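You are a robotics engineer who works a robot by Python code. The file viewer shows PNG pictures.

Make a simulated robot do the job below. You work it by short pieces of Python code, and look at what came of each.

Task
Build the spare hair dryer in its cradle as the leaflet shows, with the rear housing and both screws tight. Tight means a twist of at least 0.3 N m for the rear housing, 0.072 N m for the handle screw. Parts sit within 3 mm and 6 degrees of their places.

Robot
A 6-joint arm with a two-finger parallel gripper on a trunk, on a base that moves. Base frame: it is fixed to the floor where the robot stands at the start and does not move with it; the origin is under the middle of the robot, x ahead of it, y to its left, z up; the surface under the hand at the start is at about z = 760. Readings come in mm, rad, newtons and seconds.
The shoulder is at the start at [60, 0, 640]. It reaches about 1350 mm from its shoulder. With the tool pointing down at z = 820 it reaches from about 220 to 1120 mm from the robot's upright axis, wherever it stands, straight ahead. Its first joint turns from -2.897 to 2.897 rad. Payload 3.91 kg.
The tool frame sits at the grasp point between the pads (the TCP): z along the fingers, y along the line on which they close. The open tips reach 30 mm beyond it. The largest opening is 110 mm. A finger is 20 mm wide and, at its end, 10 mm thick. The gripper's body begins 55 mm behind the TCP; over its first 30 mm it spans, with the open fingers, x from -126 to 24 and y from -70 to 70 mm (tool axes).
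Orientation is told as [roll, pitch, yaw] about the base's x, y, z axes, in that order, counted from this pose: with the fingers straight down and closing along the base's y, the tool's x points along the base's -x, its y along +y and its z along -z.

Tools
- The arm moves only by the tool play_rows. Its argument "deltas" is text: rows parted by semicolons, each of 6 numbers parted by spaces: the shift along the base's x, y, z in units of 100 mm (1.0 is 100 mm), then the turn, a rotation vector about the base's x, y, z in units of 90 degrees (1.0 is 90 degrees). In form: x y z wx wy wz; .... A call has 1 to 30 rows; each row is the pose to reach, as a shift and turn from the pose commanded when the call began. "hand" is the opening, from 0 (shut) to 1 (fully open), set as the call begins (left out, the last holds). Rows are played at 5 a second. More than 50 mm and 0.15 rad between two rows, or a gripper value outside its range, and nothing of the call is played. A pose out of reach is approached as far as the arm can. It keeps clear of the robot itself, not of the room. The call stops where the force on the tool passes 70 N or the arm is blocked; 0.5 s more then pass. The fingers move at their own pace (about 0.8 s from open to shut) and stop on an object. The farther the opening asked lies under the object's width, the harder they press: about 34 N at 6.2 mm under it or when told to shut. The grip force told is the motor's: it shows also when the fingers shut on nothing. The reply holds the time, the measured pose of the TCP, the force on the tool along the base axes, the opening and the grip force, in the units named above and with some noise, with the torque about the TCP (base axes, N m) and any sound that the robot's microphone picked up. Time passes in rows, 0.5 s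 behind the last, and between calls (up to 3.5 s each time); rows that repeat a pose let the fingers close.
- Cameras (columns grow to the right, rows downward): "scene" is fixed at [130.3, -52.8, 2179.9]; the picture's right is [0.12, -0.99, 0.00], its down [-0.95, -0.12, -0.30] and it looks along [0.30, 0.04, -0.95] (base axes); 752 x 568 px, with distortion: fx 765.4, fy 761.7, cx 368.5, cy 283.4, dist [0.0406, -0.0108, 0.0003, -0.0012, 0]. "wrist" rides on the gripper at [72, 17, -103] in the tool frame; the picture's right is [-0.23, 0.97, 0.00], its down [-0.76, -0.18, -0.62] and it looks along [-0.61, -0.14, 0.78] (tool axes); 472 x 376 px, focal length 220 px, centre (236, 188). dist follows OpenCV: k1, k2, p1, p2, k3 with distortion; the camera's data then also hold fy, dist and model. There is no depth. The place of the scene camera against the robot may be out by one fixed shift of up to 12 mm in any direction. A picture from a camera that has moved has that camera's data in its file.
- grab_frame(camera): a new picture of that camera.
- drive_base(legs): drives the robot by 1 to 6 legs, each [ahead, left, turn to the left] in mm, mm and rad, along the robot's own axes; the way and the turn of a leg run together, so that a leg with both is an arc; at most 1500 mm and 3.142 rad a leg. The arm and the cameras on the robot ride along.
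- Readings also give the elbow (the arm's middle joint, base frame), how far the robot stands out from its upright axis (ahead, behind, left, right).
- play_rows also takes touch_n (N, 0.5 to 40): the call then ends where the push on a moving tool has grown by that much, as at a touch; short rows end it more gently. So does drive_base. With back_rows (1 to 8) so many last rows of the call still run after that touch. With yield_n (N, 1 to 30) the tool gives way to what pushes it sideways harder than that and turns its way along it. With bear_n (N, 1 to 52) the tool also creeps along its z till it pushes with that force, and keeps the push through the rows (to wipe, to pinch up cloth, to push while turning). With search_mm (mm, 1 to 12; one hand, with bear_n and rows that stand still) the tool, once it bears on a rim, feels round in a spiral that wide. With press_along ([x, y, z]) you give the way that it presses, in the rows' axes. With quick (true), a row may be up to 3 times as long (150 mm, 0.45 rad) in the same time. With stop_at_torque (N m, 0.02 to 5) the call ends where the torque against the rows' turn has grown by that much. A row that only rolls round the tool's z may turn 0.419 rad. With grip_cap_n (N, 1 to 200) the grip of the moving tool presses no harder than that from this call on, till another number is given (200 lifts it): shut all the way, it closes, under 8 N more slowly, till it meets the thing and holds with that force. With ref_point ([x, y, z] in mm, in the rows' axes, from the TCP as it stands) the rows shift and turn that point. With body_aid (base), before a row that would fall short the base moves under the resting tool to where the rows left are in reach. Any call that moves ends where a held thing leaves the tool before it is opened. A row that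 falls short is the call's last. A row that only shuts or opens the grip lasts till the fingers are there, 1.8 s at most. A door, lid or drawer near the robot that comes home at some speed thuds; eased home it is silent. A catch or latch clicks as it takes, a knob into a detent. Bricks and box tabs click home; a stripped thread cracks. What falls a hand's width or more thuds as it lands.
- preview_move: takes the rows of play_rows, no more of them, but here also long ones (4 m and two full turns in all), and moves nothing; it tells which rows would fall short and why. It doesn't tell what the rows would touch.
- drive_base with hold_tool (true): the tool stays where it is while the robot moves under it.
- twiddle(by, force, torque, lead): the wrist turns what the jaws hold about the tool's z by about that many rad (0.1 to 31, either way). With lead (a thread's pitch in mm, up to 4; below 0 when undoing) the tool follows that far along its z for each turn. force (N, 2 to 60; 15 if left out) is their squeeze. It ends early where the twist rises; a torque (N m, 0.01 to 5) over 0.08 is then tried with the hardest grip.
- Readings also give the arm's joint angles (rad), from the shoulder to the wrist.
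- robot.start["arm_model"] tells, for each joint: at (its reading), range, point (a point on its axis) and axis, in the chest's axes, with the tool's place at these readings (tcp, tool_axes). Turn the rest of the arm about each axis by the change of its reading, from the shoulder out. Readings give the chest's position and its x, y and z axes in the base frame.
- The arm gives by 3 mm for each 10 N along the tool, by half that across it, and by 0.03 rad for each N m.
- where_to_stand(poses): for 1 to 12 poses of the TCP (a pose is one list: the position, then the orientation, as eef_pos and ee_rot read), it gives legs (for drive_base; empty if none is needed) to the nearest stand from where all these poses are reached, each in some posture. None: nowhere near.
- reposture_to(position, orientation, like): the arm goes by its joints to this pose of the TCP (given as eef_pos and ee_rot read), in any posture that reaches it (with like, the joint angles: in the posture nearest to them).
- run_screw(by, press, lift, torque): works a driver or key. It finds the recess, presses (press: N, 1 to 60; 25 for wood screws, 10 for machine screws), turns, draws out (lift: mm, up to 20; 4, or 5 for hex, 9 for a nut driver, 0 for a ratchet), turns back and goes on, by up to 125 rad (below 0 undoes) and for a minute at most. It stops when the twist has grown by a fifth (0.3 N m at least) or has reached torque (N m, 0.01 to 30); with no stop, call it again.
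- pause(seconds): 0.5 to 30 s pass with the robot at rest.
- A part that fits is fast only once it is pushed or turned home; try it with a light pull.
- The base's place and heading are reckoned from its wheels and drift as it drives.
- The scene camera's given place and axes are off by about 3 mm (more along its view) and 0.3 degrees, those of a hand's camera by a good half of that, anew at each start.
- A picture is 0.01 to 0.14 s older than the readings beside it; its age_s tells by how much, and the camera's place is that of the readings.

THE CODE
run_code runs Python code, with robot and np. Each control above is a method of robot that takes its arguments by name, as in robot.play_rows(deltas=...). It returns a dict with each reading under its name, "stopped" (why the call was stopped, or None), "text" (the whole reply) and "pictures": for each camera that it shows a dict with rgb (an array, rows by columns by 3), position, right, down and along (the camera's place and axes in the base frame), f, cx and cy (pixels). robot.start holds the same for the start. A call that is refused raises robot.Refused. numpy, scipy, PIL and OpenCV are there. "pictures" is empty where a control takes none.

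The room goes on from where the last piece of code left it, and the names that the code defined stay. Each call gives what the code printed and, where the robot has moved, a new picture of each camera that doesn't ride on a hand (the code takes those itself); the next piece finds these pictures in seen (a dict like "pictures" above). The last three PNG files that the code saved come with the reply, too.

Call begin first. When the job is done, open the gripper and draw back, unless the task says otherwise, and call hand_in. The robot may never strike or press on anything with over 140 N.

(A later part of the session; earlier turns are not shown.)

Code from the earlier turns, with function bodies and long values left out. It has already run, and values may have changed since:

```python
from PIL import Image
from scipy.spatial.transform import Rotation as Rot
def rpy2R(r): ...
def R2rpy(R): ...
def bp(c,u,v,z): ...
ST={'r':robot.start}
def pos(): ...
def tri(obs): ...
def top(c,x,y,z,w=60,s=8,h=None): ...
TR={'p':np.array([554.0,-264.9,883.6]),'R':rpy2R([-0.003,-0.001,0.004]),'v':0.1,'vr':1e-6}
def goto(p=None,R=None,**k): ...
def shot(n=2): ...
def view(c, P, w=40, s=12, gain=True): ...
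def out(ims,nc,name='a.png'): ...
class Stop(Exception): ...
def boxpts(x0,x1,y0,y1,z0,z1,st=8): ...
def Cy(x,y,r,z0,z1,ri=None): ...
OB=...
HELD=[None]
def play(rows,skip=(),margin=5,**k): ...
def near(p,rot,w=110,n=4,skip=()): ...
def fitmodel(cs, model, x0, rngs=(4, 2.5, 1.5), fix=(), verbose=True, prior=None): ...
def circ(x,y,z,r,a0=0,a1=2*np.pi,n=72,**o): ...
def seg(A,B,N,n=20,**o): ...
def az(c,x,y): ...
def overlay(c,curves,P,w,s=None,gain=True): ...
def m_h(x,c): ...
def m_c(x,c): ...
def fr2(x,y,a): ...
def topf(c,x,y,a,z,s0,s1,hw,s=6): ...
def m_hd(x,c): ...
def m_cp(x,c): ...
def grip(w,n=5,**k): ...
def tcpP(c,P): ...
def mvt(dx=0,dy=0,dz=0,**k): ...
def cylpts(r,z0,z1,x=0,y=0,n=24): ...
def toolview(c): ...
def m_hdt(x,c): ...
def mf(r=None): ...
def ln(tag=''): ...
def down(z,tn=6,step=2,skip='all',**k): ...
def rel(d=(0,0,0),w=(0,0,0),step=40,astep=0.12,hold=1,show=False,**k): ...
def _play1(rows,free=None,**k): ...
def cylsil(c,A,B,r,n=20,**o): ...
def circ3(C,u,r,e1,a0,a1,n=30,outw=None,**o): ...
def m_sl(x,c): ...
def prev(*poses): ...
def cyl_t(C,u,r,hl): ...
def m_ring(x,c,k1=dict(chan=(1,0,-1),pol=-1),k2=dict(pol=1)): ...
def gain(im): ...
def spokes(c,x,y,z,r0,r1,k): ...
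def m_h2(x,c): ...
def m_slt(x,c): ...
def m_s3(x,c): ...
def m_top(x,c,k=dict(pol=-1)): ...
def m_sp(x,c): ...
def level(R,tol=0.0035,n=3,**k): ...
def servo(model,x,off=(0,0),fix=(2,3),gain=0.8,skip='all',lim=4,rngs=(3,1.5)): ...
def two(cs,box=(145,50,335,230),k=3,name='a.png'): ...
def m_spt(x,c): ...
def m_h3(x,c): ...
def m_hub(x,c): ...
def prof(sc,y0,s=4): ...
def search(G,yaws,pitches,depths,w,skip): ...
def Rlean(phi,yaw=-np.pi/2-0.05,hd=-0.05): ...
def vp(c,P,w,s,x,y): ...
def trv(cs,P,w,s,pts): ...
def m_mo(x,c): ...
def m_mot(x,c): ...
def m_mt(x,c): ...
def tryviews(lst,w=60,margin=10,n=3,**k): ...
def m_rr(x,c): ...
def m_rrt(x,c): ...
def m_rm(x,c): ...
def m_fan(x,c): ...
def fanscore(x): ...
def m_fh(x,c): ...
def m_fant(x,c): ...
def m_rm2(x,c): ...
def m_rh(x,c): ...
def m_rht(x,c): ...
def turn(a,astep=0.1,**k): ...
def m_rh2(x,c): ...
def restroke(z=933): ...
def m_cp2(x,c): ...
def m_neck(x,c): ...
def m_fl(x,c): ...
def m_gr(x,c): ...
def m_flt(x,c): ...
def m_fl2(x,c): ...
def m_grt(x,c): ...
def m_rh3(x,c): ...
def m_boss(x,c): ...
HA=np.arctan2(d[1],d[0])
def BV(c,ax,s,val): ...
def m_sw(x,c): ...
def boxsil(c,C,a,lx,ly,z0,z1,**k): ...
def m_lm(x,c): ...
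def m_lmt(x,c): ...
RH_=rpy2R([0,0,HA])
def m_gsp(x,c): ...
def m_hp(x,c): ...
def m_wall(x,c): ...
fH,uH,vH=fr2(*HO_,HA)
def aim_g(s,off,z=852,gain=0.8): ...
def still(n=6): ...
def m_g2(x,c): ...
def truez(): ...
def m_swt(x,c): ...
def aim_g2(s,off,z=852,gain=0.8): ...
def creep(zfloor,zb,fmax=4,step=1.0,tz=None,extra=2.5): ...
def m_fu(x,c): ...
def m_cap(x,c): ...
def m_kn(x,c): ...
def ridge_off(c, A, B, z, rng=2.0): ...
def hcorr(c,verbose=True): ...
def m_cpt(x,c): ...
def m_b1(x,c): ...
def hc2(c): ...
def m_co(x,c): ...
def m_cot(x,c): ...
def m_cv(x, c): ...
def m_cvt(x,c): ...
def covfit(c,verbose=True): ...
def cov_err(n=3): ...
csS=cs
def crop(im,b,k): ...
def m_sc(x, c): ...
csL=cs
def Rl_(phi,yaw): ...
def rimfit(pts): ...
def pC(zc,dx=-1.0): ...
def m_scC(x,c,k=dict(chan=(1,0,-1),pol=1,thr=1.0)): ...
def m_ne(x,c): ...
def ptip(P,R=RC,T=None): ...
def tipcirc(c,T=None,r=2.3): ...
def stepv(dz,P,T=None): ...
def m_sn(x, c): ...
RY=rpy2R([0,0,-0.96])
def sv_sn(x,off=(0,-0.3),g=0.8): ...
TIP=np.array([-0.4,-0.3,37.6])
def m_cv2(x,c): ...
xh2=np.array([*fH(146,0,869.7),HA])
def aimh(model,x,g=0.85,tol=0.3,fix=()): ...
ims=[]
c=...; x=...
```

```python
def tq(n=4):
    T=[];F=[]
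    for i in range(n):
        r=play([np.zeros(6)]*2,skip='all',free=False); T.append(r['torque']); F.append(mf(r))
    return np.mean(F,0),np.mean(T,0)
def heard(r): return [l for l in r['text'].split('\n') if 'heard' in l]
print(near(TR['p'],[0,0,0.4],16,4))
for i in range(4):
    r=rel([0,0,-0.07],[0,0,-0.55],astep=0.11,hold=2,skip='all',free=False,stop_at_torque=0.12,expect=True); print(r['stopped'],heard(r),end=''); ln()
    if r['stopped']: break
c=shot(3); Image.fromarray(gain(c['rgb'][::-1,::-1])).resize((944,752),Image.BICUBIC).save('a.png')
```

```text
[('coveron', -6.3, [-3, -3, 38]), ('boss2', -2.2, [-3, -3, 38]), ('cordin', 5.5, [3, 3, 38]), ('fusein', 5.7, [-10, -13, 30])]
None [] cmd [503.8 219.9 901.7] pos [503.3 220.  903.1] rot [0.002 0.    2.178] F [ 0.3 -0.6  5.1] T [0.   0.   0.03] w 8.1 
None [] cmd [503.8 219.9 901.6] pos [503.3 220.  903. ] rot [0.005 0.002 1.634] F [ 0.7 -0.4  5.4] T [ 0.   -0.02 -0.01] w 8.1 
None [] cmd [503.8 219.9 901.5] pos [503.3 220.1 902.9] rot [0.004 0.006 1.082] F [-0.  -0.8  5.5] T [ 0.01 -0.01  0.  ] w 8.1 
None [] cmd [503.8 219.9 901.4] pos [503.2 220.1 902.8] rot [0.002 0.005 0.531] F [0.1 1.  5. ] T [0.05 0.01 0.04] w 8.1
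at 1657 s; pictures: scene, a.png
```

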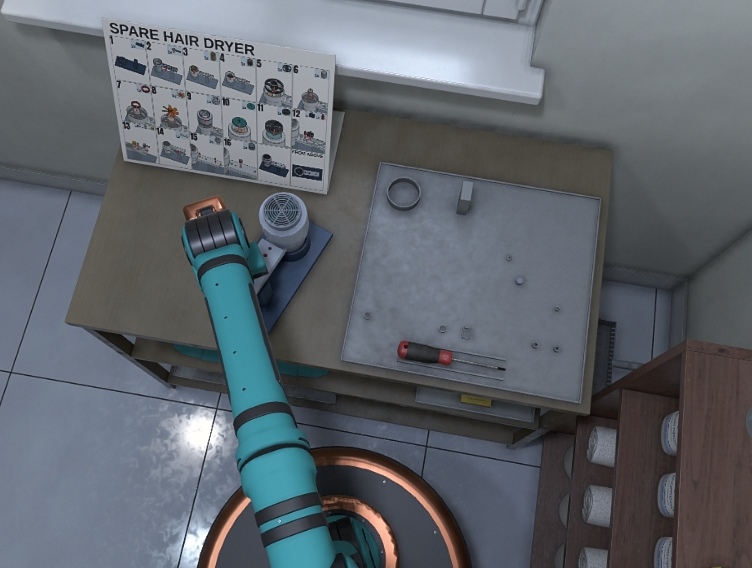

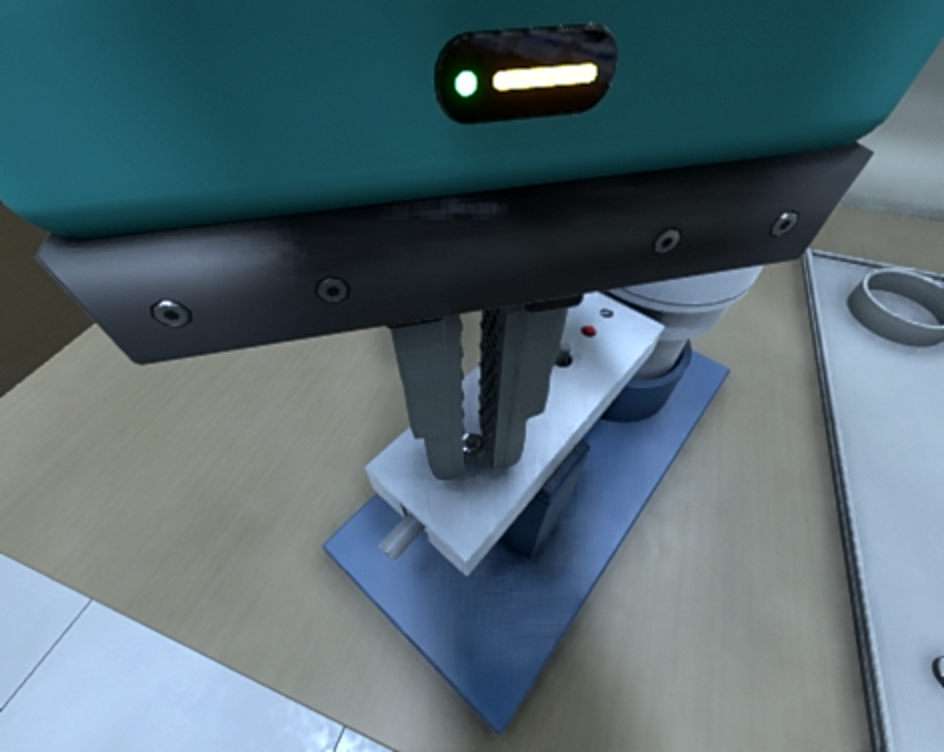

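```python
for i in range(3):
    rel([0,0,0.9],hold=3,skip='all',free=False); ln()
print(tq())
```

```text
cmd [503.8 219.9 902.3] pos [503.2 219.7 902.8] rot [0.001 0.004 0.531] F [-0.4  1.4  2.8] T [0.02 0.01 0.04] w 8.1 
 cmd [503.8 219.9 903.2] pos [503.2 219.9 902.9] rot [-0.001  0.004  0.531] F [ 0.3 -0.6  1. ] T [0.04 0.03 0.03] w 8.1 
 cmd [503.8 219.9 904.1] pos [503.3 219.9 903.2] rot [0.    0.006 0.528] F [ 0.5 -0.2 -1.9] T [-0.02  0.   -0.01] w 8.1 
(array([ 1.585, -0.507, -1.863]), array([-0.01 , -0.025,  0.   ]))
at 1662 s; pictures: scene
```

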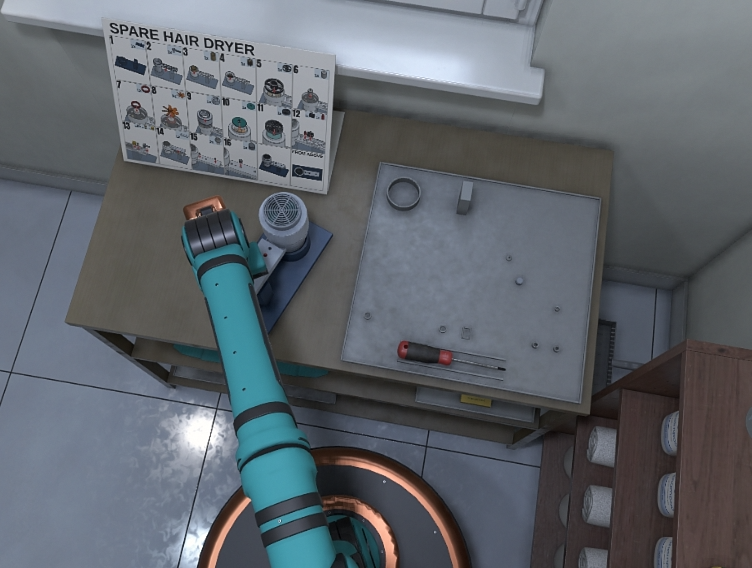

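```python
rel([0,0,-1.1],hold=2,skip='all',free=False); ln()
HELD[0]=None
HT2=3.5+4.5-0.35   # head top above cover (estimate)
def stroke2(h,y0=3.05,y1=0.5,tq_=0.06,cap=16,astep=0.11,pitch=0.8):
    global x
    grip(17,3)
    rel(w=[0,0,y0-R2rpy(TR['R'])[2]],astep=0.14,hold=2,skip='all',free=False)
    c=shot(2); x=fitmodel([c],m_cv2,xh2,rngs=(3,2,1.5),verbose=False); e=tcpP(c,x[:3])
    want=np.array([-0.3,-0.3,30+max(h-3.7,0.7)]); d=e-want; print('hole in tool',e.round(2),'move',d.round(2))
    if np.abs(d).max()>2.5: raise Stop('far')
    d[np.abs(d)<0.3]=0
    if d.any(): mvt(*(d*0.8),skip='all',hold=2,free=False)
    grip(0,7,grip_cap_n=cap); ln(); z0=pos()[2]
    a=y0-y1
    r=rel([0,0,-pitch*a/6.283],[0,0,-a],astep=astep,hold=2,skip='all',free=False,stop_at_torque=tq_,expect=True); print(r['stopped'],heard(r),end=''); ln()
    print('sank %.2f'%(z0-pos()[2]))
    return c,r
ims=[]
for i in range(2):
    c,r=stroke2(HT2); ims.append(view(c,x[:3]+[0,0,6],24,16)); HT2-=0.325
    if r['stopped']: break
out(ims,4)
```

```text
cmd [503.8 219.9 903. ] pos [503.4 220.1 903.3] rot [0.001 0.007 0.53 ] F [-1.5 -0.9 -0.2] T [-0.06  0.04 -0.01] w 8.1 
hole in tool [-0.7 -1.2 34.3] move [-0.4  -0.9   0.35]
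 cmd [503.5 220.7 902.8] pos [502.7 221.3 903. ] rot [ 0.008 -0.001  3.051] F [ 0.6 -1.4  0.2] T [-0.01  0.    0.01] w 7.9 
None [] cmd [503.5 220.7 902.4] pos [503.1 221.4 902.6] rot [-0.001  0.004  0.507] F [ 0.9 -2.6  0.6] T [-0.04 -0.03  0.01] w 7.9 
sank 0.40
hole in tool [-0.26 -0.25 32.89] move [ 0.04  0.05 -0.74]
 cmd [503.5 220.7 903. ] pos [502.4 219.7 903.4] rot [ 0.004 -0.002  3.052] F [ 0.2 -1.5  0.3] T [-0.08 -0.02  0.02] w 8.3 
None [] cmd [503.5 220.7 902.7] pos [503.8 220.7 902.4] rot [-0.001  0.003  0.507] F [ 0.4 -1.9  0.3] T [-0.05 -0.02  0.04] w 8.3 
sank 1.00
at 1689 s; pictures: scene, a.png
```

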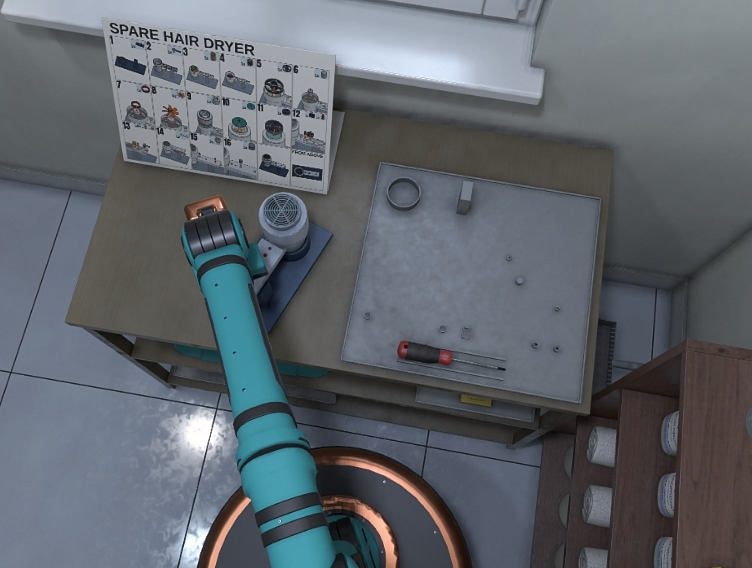

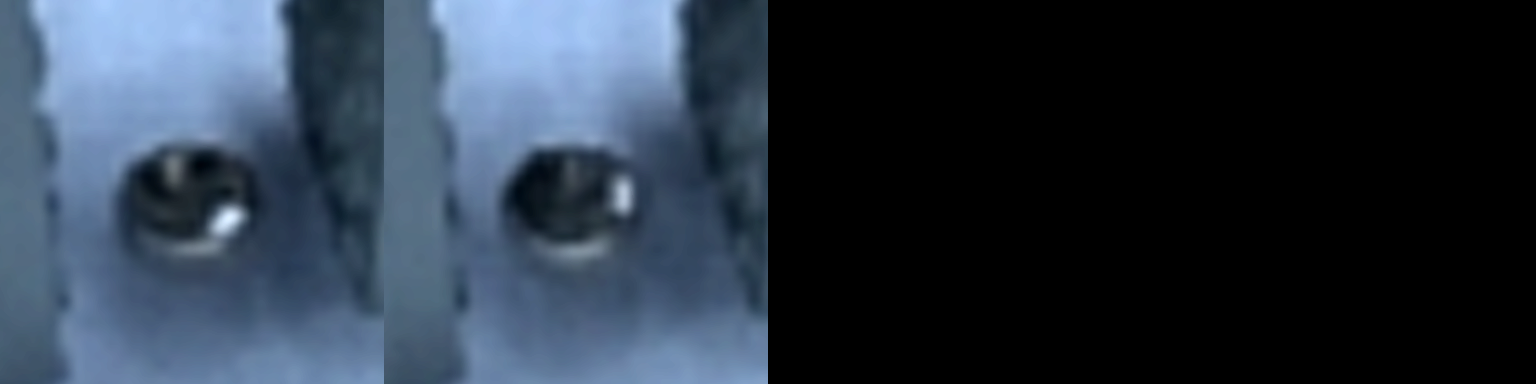

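```python
grip(30,3)
rel([0,0,20],step=8,hold=0,skip='all',free=False)
H2=np.array([*x[:2],869.7]); print(H2)
def sideview(P,yaw,phi=0.85,off=(28,0,32),dz=0):
    R=Rl_(phi,yaw); p=np.array(P)-R@np.array(off,float)+[0,0,dz]; return p,R
p,R=sideview(H2+[0,0,4],0.3); print(p,near(p,R,30,4)); prev((p,R))
goto([p[0],p[1],945],hold=0)
goto([p[0],p[1],945],R,hold=0)
goto(p,R,step=15,hold=2,margin=8)
c=shot(5); cSV=c
out([view(c,H2+[0,0,4],24,20),view(c,H2+[0,0,4],120,4)],2)
```

```text
[502.857 219.9   869.7  ]
[497.544 218.257 915.855] [('coveron', 18.5, [10, 15, 30]), ('fusein', 22.5, [10, -15, 30]), ('capin', 23.3, [10, -20, 30]), ('boss2', 24.1, [10, -15, 30])]
every row is in reach
at 1695 s; pictures: scene, a.png
```

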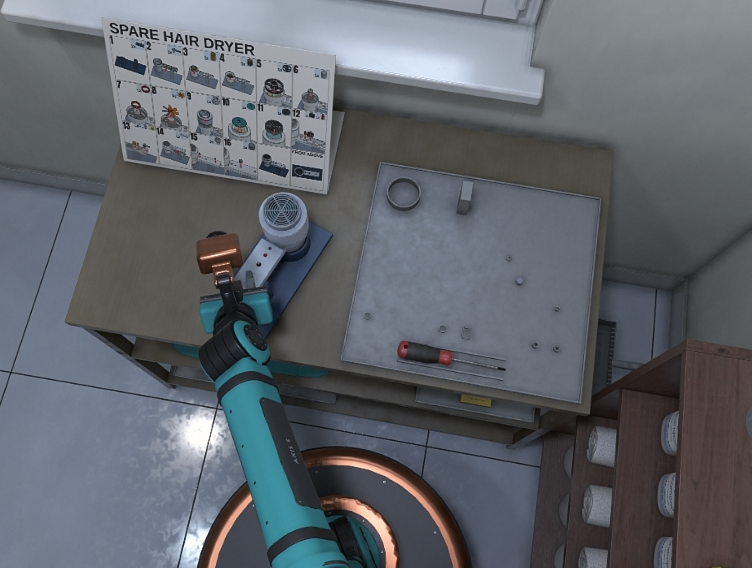

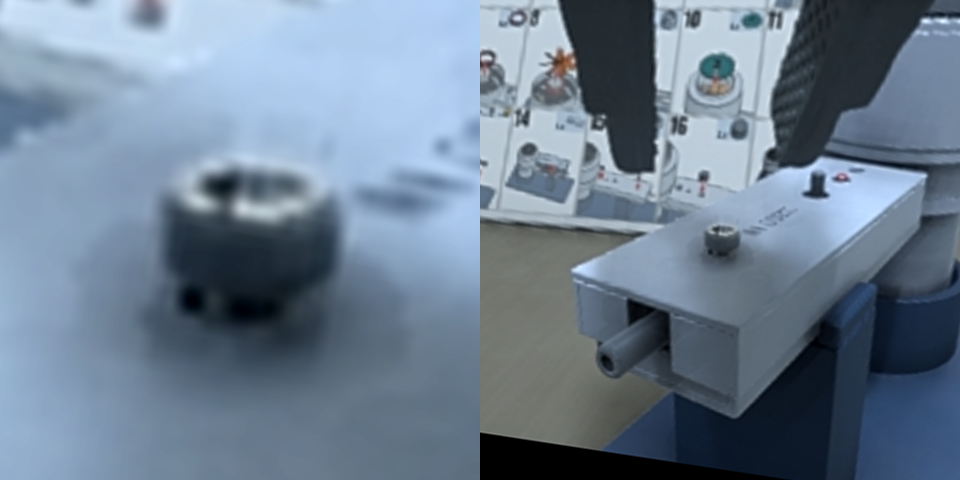

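```python
goto([p[0],p[1],945],R,hold=0)
goto([H2[0],H2[1],940],[0,0,0.4],hold=0)
goto([H2[0],H2[1],925],[0,0,3.05],hold=0)
grip(17,2)
goto([H2[0]+0.4,H2[1],903.5],[0,0,3.05],step=5,hold=2,skip='all',touch_n=5); level([0,0,3.05])
HT2=6.4
for i in range(4):
    c,r=stroke2(HT2); HT2-=0.35
    if r['stopped']: break
```

```text
hole in tool [ 0.32 -0.26 34.51] move [0.62 0.04 1.81]
 cmd [503.8 220.  902.2] pos [503.8 218.5 901.2] rot [-0.001  0.002  3.051] F [ 0.3 -1.3  0.3] T [-0.04 -0.03 -0.02] w 7.9 
None [] cmd [503.8 220.  901.8] pos [504.2 218.6 901. ] rot [-0.006  0.007  0.494] F [-3.  -1.8  0.5] T [-0.05  0.02 -0.01] w 7.9 
sank 0.20
hole in tool [-0.51 -0.13 32.63] move [-0.21  0.17  0.28]
 cmd [503.8 220.  901.8] pos [504.5 219.4 902.7] rot [-0.002 -0.003  3.047] F [ 0.3 -0.8  0.8] T [-0.11 -0.03 -0.03] w 8.1 
None [] cmd [503.8 220.  901.5] pos [504.7 219.6 902.5] rot [-0.006 -0.001  0.499] F [ 0.8 -1.8  3.1] T [-0.03 -0.02 -0.02] w 8.1 
sank 0.20
hole in tool [ 0.    0.47 31.76] move [ 0.3   0.77 -0.24]
 cmd [504.  219.4 901.5] pos [503.7 219.  902.1] rot [-0.004  0.001  3.049] F [ 0.1 -0.6  0. ] T [-0.02 -0.03  0.01] w 7.9 
None [] cmd [504.  219.4 901.2] pos [503.9 220.2 901.3] rot [-0.005  0.002  0.497] F [ 0.3 -1.   0.6] T [0.02 0.   0.  ] w 7.9 
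sank 0.80
hole in tool [-0.7  -0.82 31.94] move [-0.4  -0.52  0.29]
 cmd [503.7 219.9 901.2] pos [503.9 219.8 900.6] rot [-0.004 -0.003  3.055] F [ 0.4 -0.8  0.3] T [-0.03  0.   -0.02] w 8.2 
None [] cmd [503.7 219.9 900.9] pos [503.8 220.  900.3] rot [-0.004  0.004  0.504] F [ 0.5 -0.7  0.2] T [0.01 0.01 0.02] w 8.2 
sank 0.30
at 1756 s; pictures: scene
```

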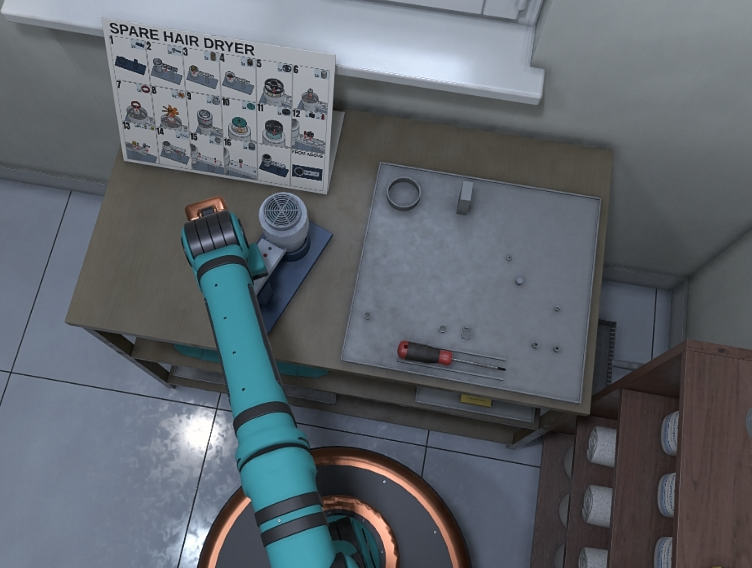

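```python
for i in range(3):
    c,r=stroke2(HT2,astep=0.095); HT2=max(4.5,HT2-0.35)
    print('mean F,T',*[v.round(3) for v in tq(5)])
    if r['stopped']: print(r['text']); break
```

```text
hole in tool [-0.5   0.32 31.18] move [-0.2   0.62 -0.12]
 cmd [503.6 219.4 900.9] pos [502.9 218.7 900.4] rot [-0.006 -0.001  3.048] F [-0.6  0.2  0.4] T [0.03 0.03 0.  ] w 8.2 
None [] cmd [503.6 219.4 900.5] pos [504.8 220.1 901. ] rot [-0.006  0.004  0.504] F [ 1.6 -1.1 -0.2] T [-0.03 -0.05  0.  ] w 8.1 
sank -0.60
mean F,T [ 1.558 -0.766  0.274] [ 0.002 -0.022 -0.004]
hole in tool [-0.85 -0.24 31.73] move [-0.55  0.06  0.78]
 cmd [503.2 219.4 899.9] pos [502.6 219.6 901.2] rot [-0.004 -0.002  3.051] F [ 0.2 -1.2  0.4] T [-0.02  0.01 -0.01] w 7.8 
stopped in row 28: the torque grew by the amount asked; the commanded pose is now the measured one [] cmd [504.2 218.3 899.3] pos [504.2 218.3 899.3] rot [-0.005  0.003  0.557] F [ 1.5 -0.9  1.4] T [-0.01 -0.03 -0.06] w 7.8 stopped in row 28: the torque grew by the amount asked; the commanded 
sank 1.90
mean F,T [ 0.852 -1.448  0.604] [ 0.    -0.026 -0.01 ]
time_s: 1787.0
eef_pos: [504.2, 218.3, 899.3]
ee_rot: [-0.005, 0.003, 0.557]
wrist_force: [1.5, -0.9, 1.4]
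torque: [-0.01, -0.03, -0.06]
grip_width: 7.8
gripper_force: 20.6
joint angles: [-0.463, -0.148, 0.0, 2.035, -0.007, 1.255, -0.093]
elbow: [23.8, -18.7, 1232.8]
joints allow a turn about the tool's z of: [2.967, -2.793]
robot x, y, heading: [-2.4, -2.6, 0.0]
stands out: [626.0, 305.0, 320.0, 305.0]
chest position: [61.0, 0.7, 638.8]
chest axes: [[1.0, 0.0, -0.0022], [0.0, 1.0, -0.0005], [0.0022, 0.0005, 1.0]]
stops so far: 2, the hardest at 98 N
stopped in row 28: the torque grew by the amount asked; the commanded pose is now the measured one
at 1790 s; pictures: scene
```

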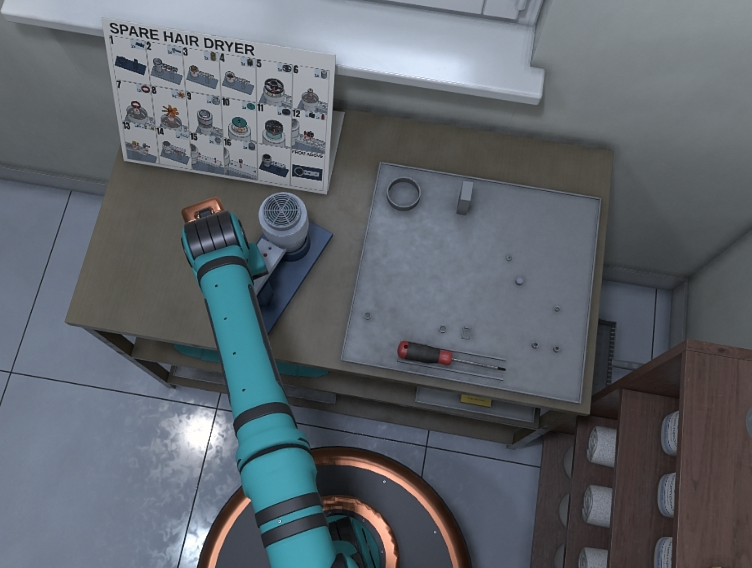

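```python
def regrip2(h,y0=3.05,cap=16):
    global x
    grip(17,3)
    rel([0,0,0.5],w=[0,0,y0-R2rpy(TR['R'])[2]],astep=0.14,hold=2,skip='all',free=False)
    for k in range(2):
        c=shot(2); x=fitmodel([c],m_cv2,xh2,rngs=(3,2,1.5),verbose=False); e=tcpP(c,x[:3])
        want=np.array([-0.3,-0.3,30+max(h-3.8,0.7)]); d=e-want; print('hole in tool',e.round(2),'move',d.round(2))
        if np.abs(d).max()>2.5: raise Stop('far')
        d[np.abs(d)<0.35]=0
        if d.any(): mvt(*(d*0.8),skip='all',hold=2,free=False)
        else: break
    grip(0,7,grip_cap_n=cap); ln()
    return c
c=regrip2(4.6)
F0,T0=tq(10); print('base',F0.round(2),T0.round(3))
def stepturn(a,n,lim=0.09,nq=6,pitch=0.8):
    for i in range(n):
        r=rel([0,0,-pitch*a/6.283],[0,0,-a],astep=0.05,hold=1,skip='all',free=False); F,T=tq(nq)
        print('yaw cmd %.3f read %.3f'%(R2rpy(TR['R'])[2],ST['r']['ee_rot'][2]),'F',F.round(1),'T',T.round(3),'w',ST['r']['grip_width'],heard(r))
        if T[2]>lim: break
stepturn(0.2,8)
```

```text
hole in tool [-1.27  0.76 31.07] move [-0.97  1.06  0.27]
hole in tool [-0.46 -0.05 30.98] move [-0.16  0.25  0.18]
 cmd [503.3 217.5 899.8] pos [501.8 219.4 900.4] rot [-0.005 -0.002  3.052] F [0.  1.6 0.6] T [ 0.04 -0.01  0.01] w 8.0 
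base [-0.18  2.5   0.75] [ 0.045  0.012 -0.005]
yaw cmd 2.850 read 2.854 F [ 0.6 -0.2 -0.1] T [-0.055  0.022  0.022] w 8.0 []
yaw cmd 2.650 read 2.657 F [ 1.6 -0.4 -0. ] T [ 0.    -0.02   0.033] w 8.0 []
yaw cmd 2.450 read 2.457 F [ 1.4  1.4 -0.1] T [ 0.068 -0.018  0.025] w 8.0 []
yaw cmd 2.250 read 2.254 F [ 1.2  2.  -0.1] T [ 0.052 -0.005  0.037] w 8.0 []
yaw cmd 2.050 read 2.053 F [3.4 3.2 0.2] T [ 0.11  -0.092  0.03 ] w 8.0 []
yaw cmd 1.850 read 1.855 F [3.7 3.2 0.1] T [ 0.105 -0.068  0.018] w 8.0 []
yaw cmd 1.650 read 1.652 F [4.  5.6 0.1] T [ 0.162 -0.087  0.012] w 8.0 []
yaw cmd 1.450 read 1.452 F [ 4.2  2.8 -0.6] T [ 0.093 -0.067  0.048] w 8.0 []
at 1838 s; pictures: scene
```

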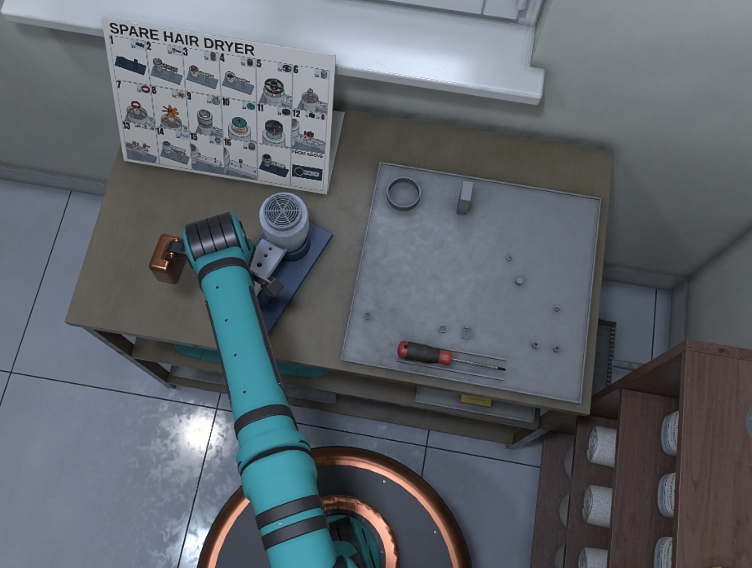

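```python
def relieve(n=2):
    for i in range(n):
        F,T=tq(2)
        if np.linalg.norm(F[:2])<1.2: break
        rel([F[0]*0.15,F[1]*0.15,0],hold=2,skip='all',free=False)
    print('relieved',tq(2)[0].round(1),TR['p'].round(1))
def headview(n=4):
    c=shot(n); return view(c,c['tp']+c['tR']@np.array([0,0,27.]),16,20)
relieve(3)
ims=[headview()]
for i in range(4):
    stepturn(0.22,1); ims.append(headview())
out(ims,5)
```

```text
relieved [ 1.2  2.3 -1. ] [504.2 218.6 899.6]
yaw cmd 1.230 read 1.237 F [ 1.1  1.9 -1.2] T [0.068 0.018 0.032] w 8.0 []
yaw cmd 1.010 read 1.010 F [1.  1.9 0.1] T [ 0.068 -0.008  0.035] w 7.9 []
yaw cmd 0.790 read 0.794 F [ 2.6 -0.5 -0. ] T [-0.028 -0.07   0.012] w 8.0 []
yaw cmd 0.570 read 0.570 F [ 2.1 -0.7 -0.1] T [-0.022 -0.05   0.018] w 8.0 []
at 1862 s; pictures: scene, a.png
```

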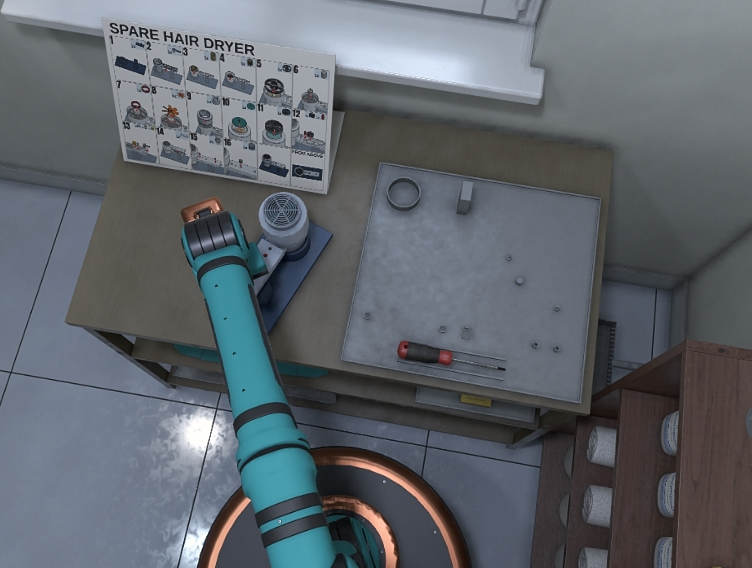

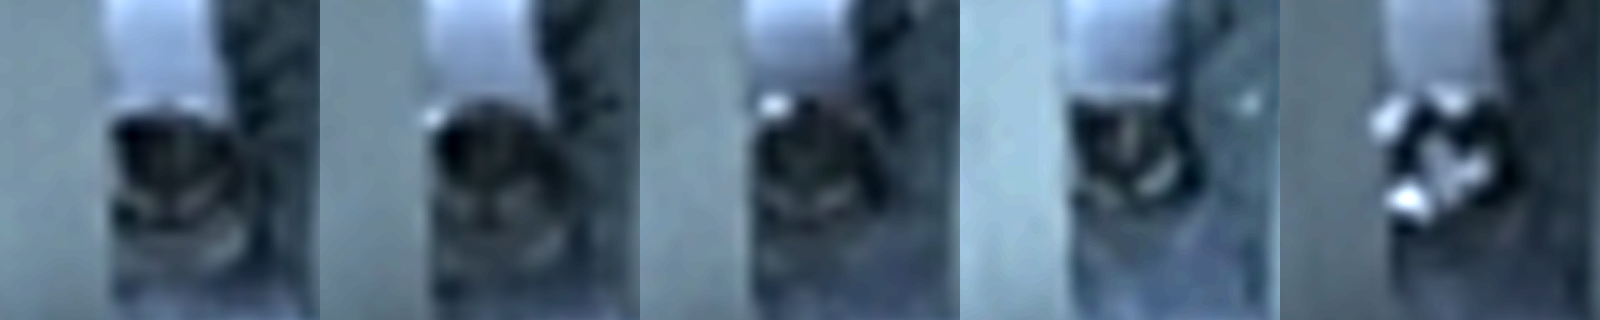

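```python
def look2():
    grip(30,3)
    rel([0,0,20],step=8,hold=0,skip='all',free=False)
    p,R=sideview(H2+[0,0,4],0.3,phi=0.95)
    goto([p[0],p[1],945],[0,0,0.3],hold=0)
    goto([p[0],p[1],945],R,hold=0)
    goto(p,R,step=15,hold=2,margin=8)
    c=shot(5)
    goto([p[0],p[1],945],R,hold=0)
    goto([H2[0],H2[1],940],[0,0,0.4],hold=0)
    return c
c=look2(); cSV2=c
out([view(k,H2+[0,0,4],24,20) for k in (cSV,cSV2)],2)
```

```text
at 1872 s; pictures: scene, a.png
```

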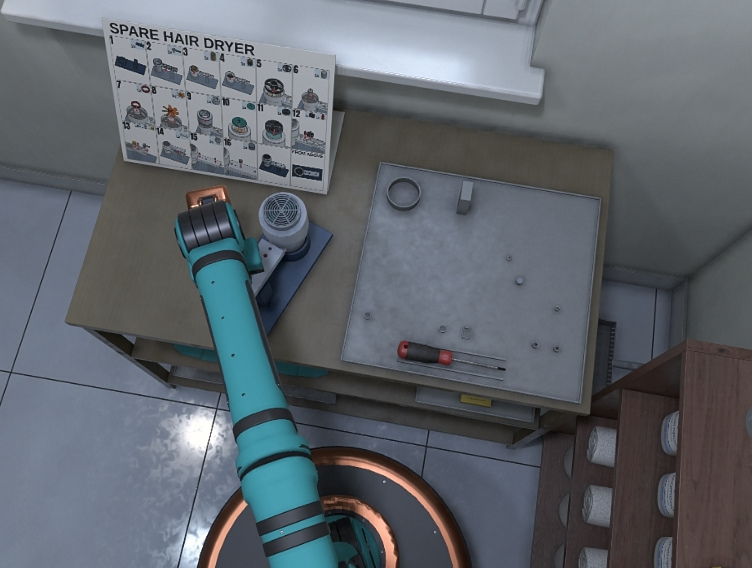

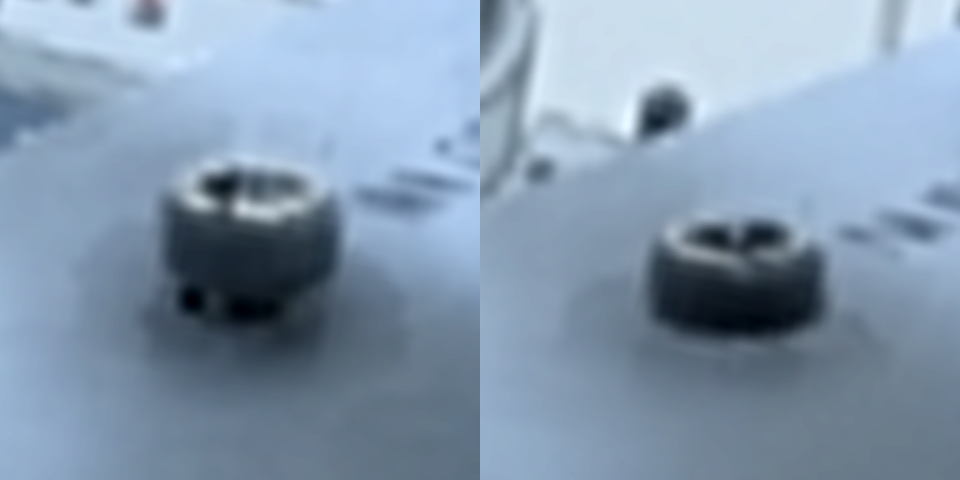

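```python
goto([H2[0],H2[1],925],[0,0,3.05],hold=0)
grip(17,2)
goto([503.7,219.7,902],[0,0,3.05],step=5,hold=2,skip='all',touch_n=5); level([0,0,3.05])
def seatgrip(model,xm,want,cap,w=17):
    for k in range(3):
        c=shot(2); xx=fitmodel([c],model,xm,rngs=(3,2,1.5),verbose=False); e=tcpP(c,xx[:3]); d=e[:2]-want; print('hole in tool',e.round(2))
        if np.abs(d).max()>2.5: raise Stop('far')
        if np.linalg.norm(d)<0.4: break
        mvt(d[0]*0.8,d[1]*0.8,0,skip='all',hold=2,free=False)
    for k in range(8):
        rel([0,0,-0.5],hold=1,skip='all',free=False); f=still(4)
        if f[2]<-1.3: break
    print('touch',k,f.round(1),TR['p'].round(1),pos())
    rel([0,0,0.3-f[2]*0.3],hold=2,skip='all',free=False)
    grip(0,8,grip_cap_n=cap); ln()
seatgrip(m_cv2,xh2,np.array([-0.3,-0.3]),30)
relieve(2)
F0,T0=tq(10); print('base',F0.round(2),T0.round(3),ST['r']['gripper_force'])
stepturn(0.15,8,lim=0.085)
```

```text
hole in tool [-0.62 -0.82 32.45]
hole in tool [-1.08 -0.15 31.97]
hole in tool [ 0.1   0.03 32.74]
touch 4 [-0.5 -1.2 -3. ] [503.  219.5 899.4] [502.2 220.  900.7]
 cmd [503.  219.5 900.6] pos [502.5 219.5 901.2] rot [-0.001  0.004  3.051] F [-0.6 -1.5  0.5] T [-0.06  0.02 -0.03] w 7.8 
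relieved [ 0.5 -1.4  0.5] [502.6 218.9 900.6]
base [ 0.45 -1.61  0.38] [-0.046 -0.007 -0.005] 28.0
yaw cmd 2.902 read 2.904 F [ 0.5 -1.3  0.5] T [-0.02  -0.027  0.013] w 7.8 []
yaw cmd 2.752 read 2.754 F [-0.8  0.6  0.6] T [0.008 0.027 0.025] w 8.0 []
yaw cmd 2.602 read 2.607 F [1.9 0.4 0.5] T [ 0.007 -0.055  0.013] w 8.0 []
yaw cmd 2.452 read 2.454 F [0.3 2.8 0.6] T [ 0.055 -0.013  0.022] w 8.0 []
yaw cmd 2.302 read 2.302 F [-0.1  2.6  0.5] T [ 0.068  0.003 -0.007] w 8.0 []
yaw cmd 2.152 read 2.156 F [0.5 2.2 0.7] T [ 0.057 -0.003  0.007] w 8.0 []
yaw cmd 2.002 read 2.004 F [0.6 2.6 0.7] T [ 0.053 -0.03   0.015] w 8.0 []
yaw cmd 1.852 read 1.854 F [3.4 2.9 0.5] T [ 0.078 -0.09   0.025] w 8.0 []
at 1937 s; pictures: scene
```

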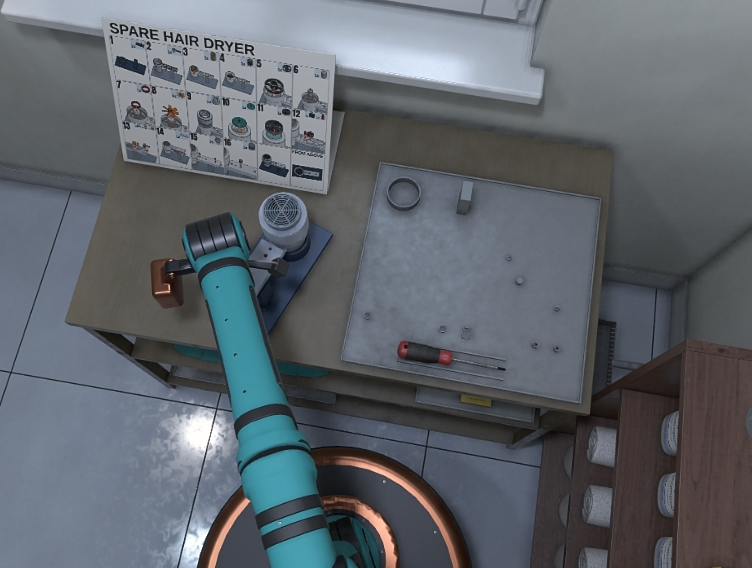

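```python
relieve(2)
stepturn(0.15,9,lim=0.06,nq=4)
```

```text
relieved [ 0.9 -0.6  0.5] [503.1 219.3 900.4]
yaw cmd 1.702 read 1.707 F [-0.1  1.1  0.6] T [ 0.015  0.005 -0.01 ] w 8.0 []
yaw cmd 1.552 read 1.554 F [-0.2  2.1  0.6] T [ 0.03  -0.012  0.005] w 8.0 []
yaw cmd 1.402 read 1.407 F [ 1.5 -1.   0.5] T [-0.015 -0.022  0.02 ] w 8.0 []
yaw cmd 1.252 read 1.254 F [ 0.9 -0.3  0.5] T [-0.    -0.002  0.03 ] w 7.7 []
yaw cmd 1.102 read 1.102 F [0.4 0.2 0.1] T [-0.005 -0.042  0.015] w 7.9 []
yaw cmd 0.952 read 0.956 F [ 1.8 -0.7 -0.1] T [-0.02  -0.05   0.028] w 7.5 []
yaw cmd 0.802 read 0.806 F [ 0.9 -1.1 -0.2] T [-0.035  0.005  0.002] w 7.9 []
yaw cmd 0.652 read 0.658 F [ 3.7 -1.9 -0.7] T [-0.053 -0.098  0.048] w 7.9 []
yaw cmd 0.502 read 0.504 F [ 0.8 -1.4  0.1] T [-0.03  -0.017  0.028] w 7.4 []
at 1970 s; pictures: scene
```

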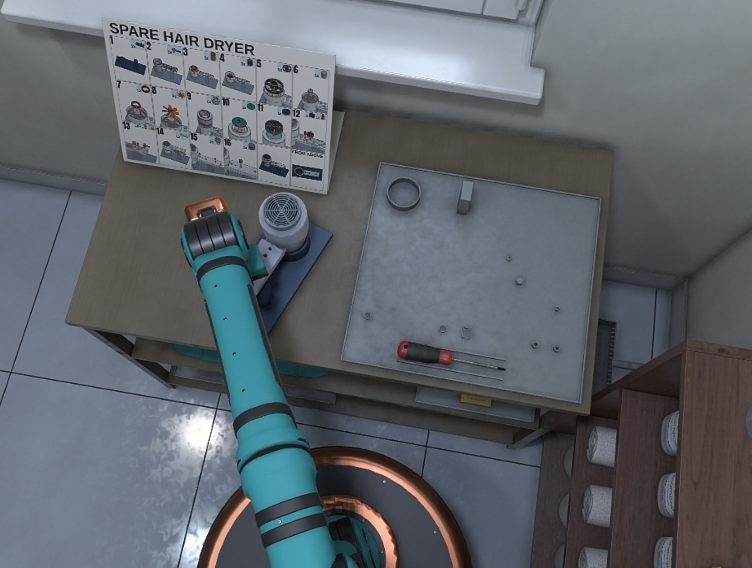

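```python
def crossviews():
    grip(24,3)
    rel([0,0,12],step=6,hold=0,skip='all',free=False)
    o=[]
    for yw,dx in ((0.5,14),(0.5,35),(1.3,25)):
        R=rpy2R([0,0,yw]); p=np.array([H2[0],H2[1],910.])-R[:,0]*dx
        goto(p,R,hold=2,skip='all'); o.append(shot(6))
    return o
def crossims(o): 
    ims=[]
    for c in o:
        xx=fitmodel([c],m_cv2,xh2,rngs=(3,2,1.5),verbose=False,fix=(2,3))
        ims.append(gain(top(c,H2[0]+0.5,H2[1],873.7,16,20)))
    return ims
A=crossviews()
goto([503.0,219.4,908],[0,0,1.3],hold=1,skip='all'); grip(17,2)
goto([503.0,219.4,900.5],[0,0,1.3],hold=2,step=2,skip='all',touch_n=4); ln()
grip(0,8,grip_cap_n=30); ln()
r=rel([0,0,0],[0,0,-0.7],astep=0.05,hold=0,skip='all',free=False,stop_at_torque=0.1,expect=True); ln()
B=crossviews()
out(crossims(A)+crossims(B),3)
```

```text
cmd [503.  219.7 900.7] pos [503.  221.2 901.4] rot [ 0.003 -0.004  1.299] F [ 0.   0.1 -0.2] T [-0.02  0.02  0.  ] w 17.5 
 cmd [503.  219.7 900.7] pos [503.3 220.9 901.2] rot [0.003 0.001 1.297] F [ 0.8 -0.8  0.3] T [-0.04 -0.03  0.01] w 7.6 
 cmd [503.  219.7 900.7] pos [503.4 220.8 900.9] rot [-0.001 -0.003  0.602] F [ 1.3 -1.   0.6] T [-0.03 -0.06  0.08] w 7.7
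at 1991 s; pictures: scene, a.png
```

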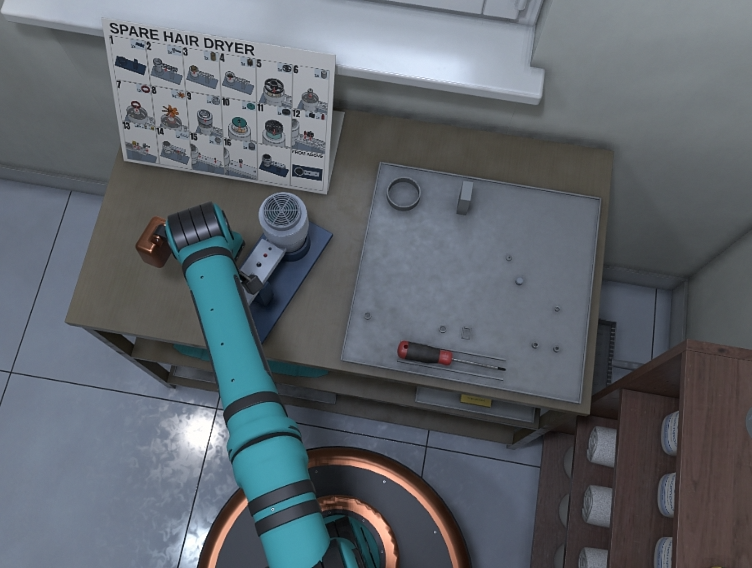

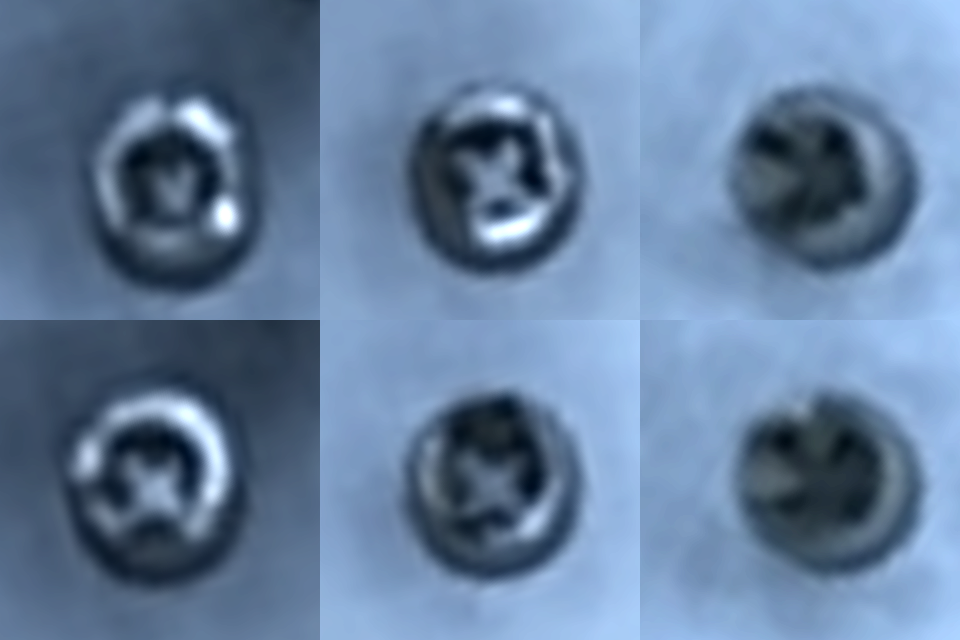

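```python
OB['screw2']=Cy(H2[0]+0.5,H2[1],4.6,869,874.3)
sa=trv(csS,[572,-363,772],30,10,[(153,132),(440,146),(766,143),(1064,138)]); print(sa)
sa2=trv([csS[0],csS[2],csS[3]],[572,-363,772],30,10,[(153,132),(766,143),(1064,138)])
sb=tri([(csL[1],vp(csL[1],[572,-363,771],20,24,705,108)),(csL[0],vp(csL[0],[572,-363,771],20,24,212,130))]+[(c,vp(c,[572,-363,772],30,10,*xy)) for c,xy in zip(csS,[(153,132),(440,146),(766,143),(1064,138)])]); print(sb)
SA_=sb[0]; OB['screwA']=Cy(SA_[0],SA_[1],4.7,760,778)
goto(TR['p']+[0,0,90],hold=0,skip=('screw2',))
goto([530,0,1000],[0,0,0.3],hold=0)
RA=rpy2R([0,0,-0.3])
pA=SA_-RA[:,0]*6.0
goto([pA[0],pA[1],900],RA,hold=0)
grip(20,2)
goto([pA[0],pA[1],814],RA,step=20,hold=2); level(RA); ln()
c=shot(5); cA=c
def m_sA(x,c,k=dict(thr=2)):
    a=az(c,x[0],x[1])
    return [circ(x[0],x[1],x[2]-0.8,4.4,a-1.2,a+1.3,n=10,**k),circ(x[0],x[1],x[2]-4.0,4.4,a+1.7,a+2.5,n=4,**k),circ(x[0],x[1],x[2]-4.0,4.4,a-2.3,a-1.5,n=4,**k)]
x=fitmodel([c],m_sA,SA_,fix=(2,),rngs=(2.5,1.5)); print(tcpP(c,x))
out([overlay(c,m_sA(x,c),SA_,24),view(c,SA_,24,20)],2)
```

```text
(array([ 570.585, -362.208,  776.859]), [array([ 0.7, -0.3]), array([-0.9, -0.2]), array([-0.2,  1.2]), array([ 0.9, -1.2])])
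(array([ 570.511, -362.045,  777.17 ]), [array([ 0.2, -0.1]), array([-0.7,  0. ]), array([ 0.9, -0.2]), array([-0.7, -0.2]), array([-0.4,  1.1]), array([ 1. , -1.2])])
 cmd [ 576.6 -364.   814.1] pos [ 578.  -364.7  814.6] rot [ 0.003  0.001 -0.3  ] F [-0.  -0.2 -0.5] T [ 0.03 -0.05 -0.01] w 20.6 
fit [ 569.724 -360.688  777.17 ] n [15] mad [0.4]
[ 8.259  1.192 37.392]
at 2000 s; pictures: scene, a.png
```

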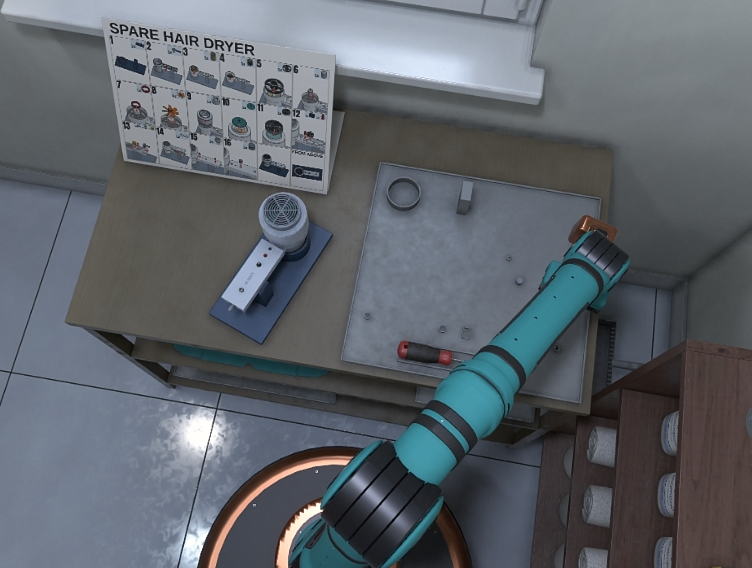

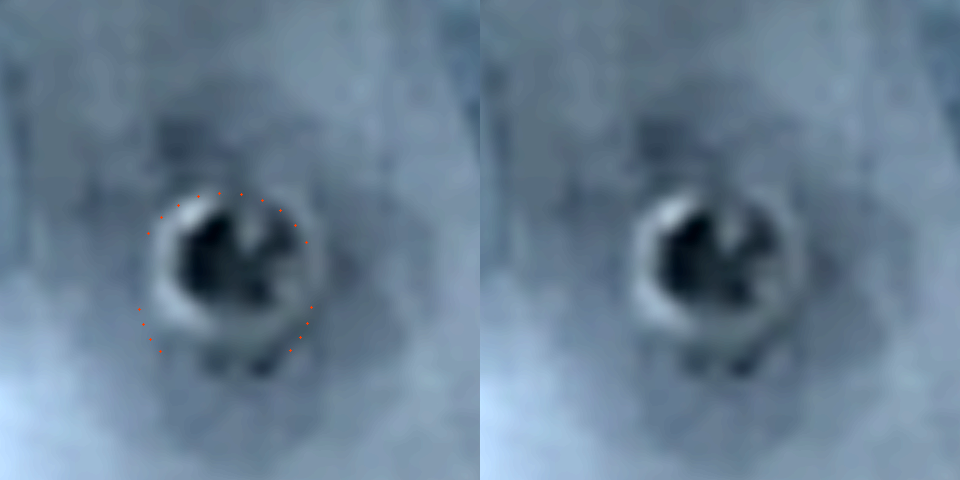

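```python
def m_rec(x,c): return [circ(x[0],x[1],x[2],3.0,n=20,pol=1,thr=4)]
P=bp(c,*vp(c,SA_,24,20,237,260),SA_[2]); print(tcpP(c,P)); x=fitmodel([c],m_rec,P,fix=(2,),rngs=(2,1.5)); e=tcpP(c,x); print(e)
mvt((e[0]-6)*0.9,(e[1]+0.3)*0.9,0,skip='all',hold=1)
down(805.5,tn=4,step=2); ln()
c=shot(5); x=fitmodel([c],m_rec,x,fix=(2,),rngs=(2.5,1.5)); e=tcpP(c,x); print(e)
out([overlay(c,m_rec(x,c),SA_,24),view(c,SA_,24,20)],2)
```

```text
[ 8.142  0.546 37.39 ]
fit [ 569.741 -361.584  777.17 ] n [19] mad [0.38]
[ 7.978  0.34  37.39 ]
 cmd [ 575.  -362.9  805.3] pos [ 574.1 -363.5  804.2] rot [ 0.003 -0.001 -0.3  ] F [ 0.  -0.  -0.2] T [ 0.01 -0.03  0.01] w 20.6 
fit [ 569.587 -362.274  777.17 ] n [20] mad [0.49]
[ 4.835 -0.504 27.782]
at 2003 s; pictures: scene, a.png
```

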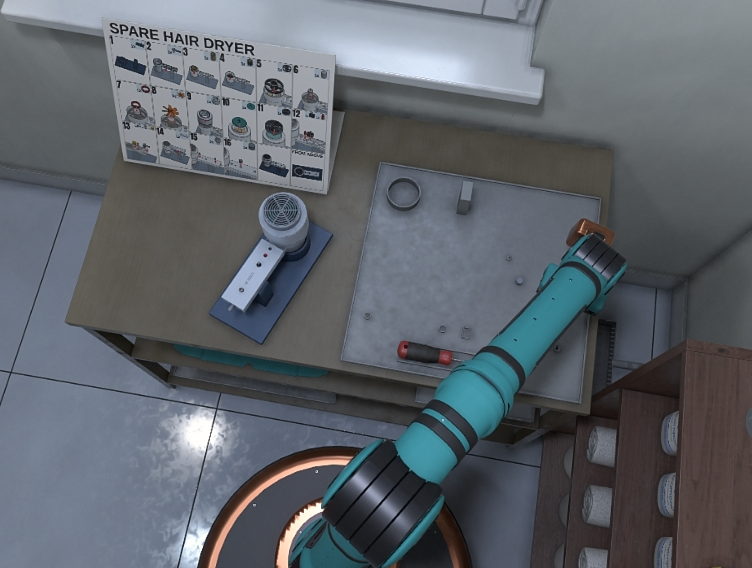

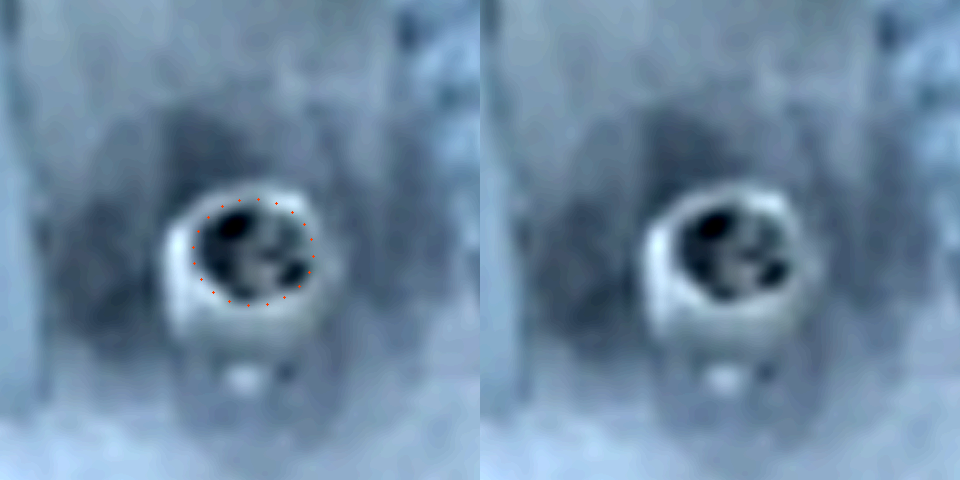

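```python
mvt(-1.0,-0.1,1.9,skip='all',hold=3); ln()
c0=shot(5); x=fitmodel([c0],m_rec,x,fix=(2,),rngs=(2.5,1.5)); e=tcpP(c0,x); print(e); eA=e
if abs(e[1]+0.3)>0.8: mvt(0,(e[1]+0.3)*0.7,0,skip='all',hold=3)
grip(0,12,grip_cap_n=7); ln()
grip(0,5,grip_cap_n=14); ln()
c1=shot(4)
rel([0,0,14],step=3,hold=2,skip='all'); ln()
c2=shot(5); del OB['screwA']
out([view(c,c['tp']+c['tR']@np.array([6,0,31.]),24,20) for c in (c0,c1,c2)],3)
```

```text
cmd [ 576.  -363.3  803.3] pos [ 576.2 -363.2  802.9] rot [ 0.003 -0.001 -0.3  ] F [ 0.1 -0.1  0.2] T [0.01 0.03 0.  ] w 20.6 
fit [ 570.615 -361.474  777.17 ] n [20] mad [0.22]
[ 5.887 -0.056 25.724]
 cmd [ 576.  -363.3  803.3] pos [ 575.4 -363.1  803.2] rot [-0.006  0.    -0.298] F [0.2 0.1 0.7] T [0.03 0.   0.01] w 8.5 
 cmd [ 576.  -363.3  803.3] pos [ 575.2 -363.   803.2] rot [-0.004  0.    -0.298] F [ 0.6 -0.1  1.4] T [0.01 0.02 0.02] w 8.1 
 cmd [ 575.9 -363.5  817.2] pos [ 575.2 -364.5  816.1] rot [-0.004  0.002 -0.298] F [ 0.  -0.4  0.3] T [-0.02 -0.03  0.02] w 8.1
at 2010 s; pictures: scene, a.png
```

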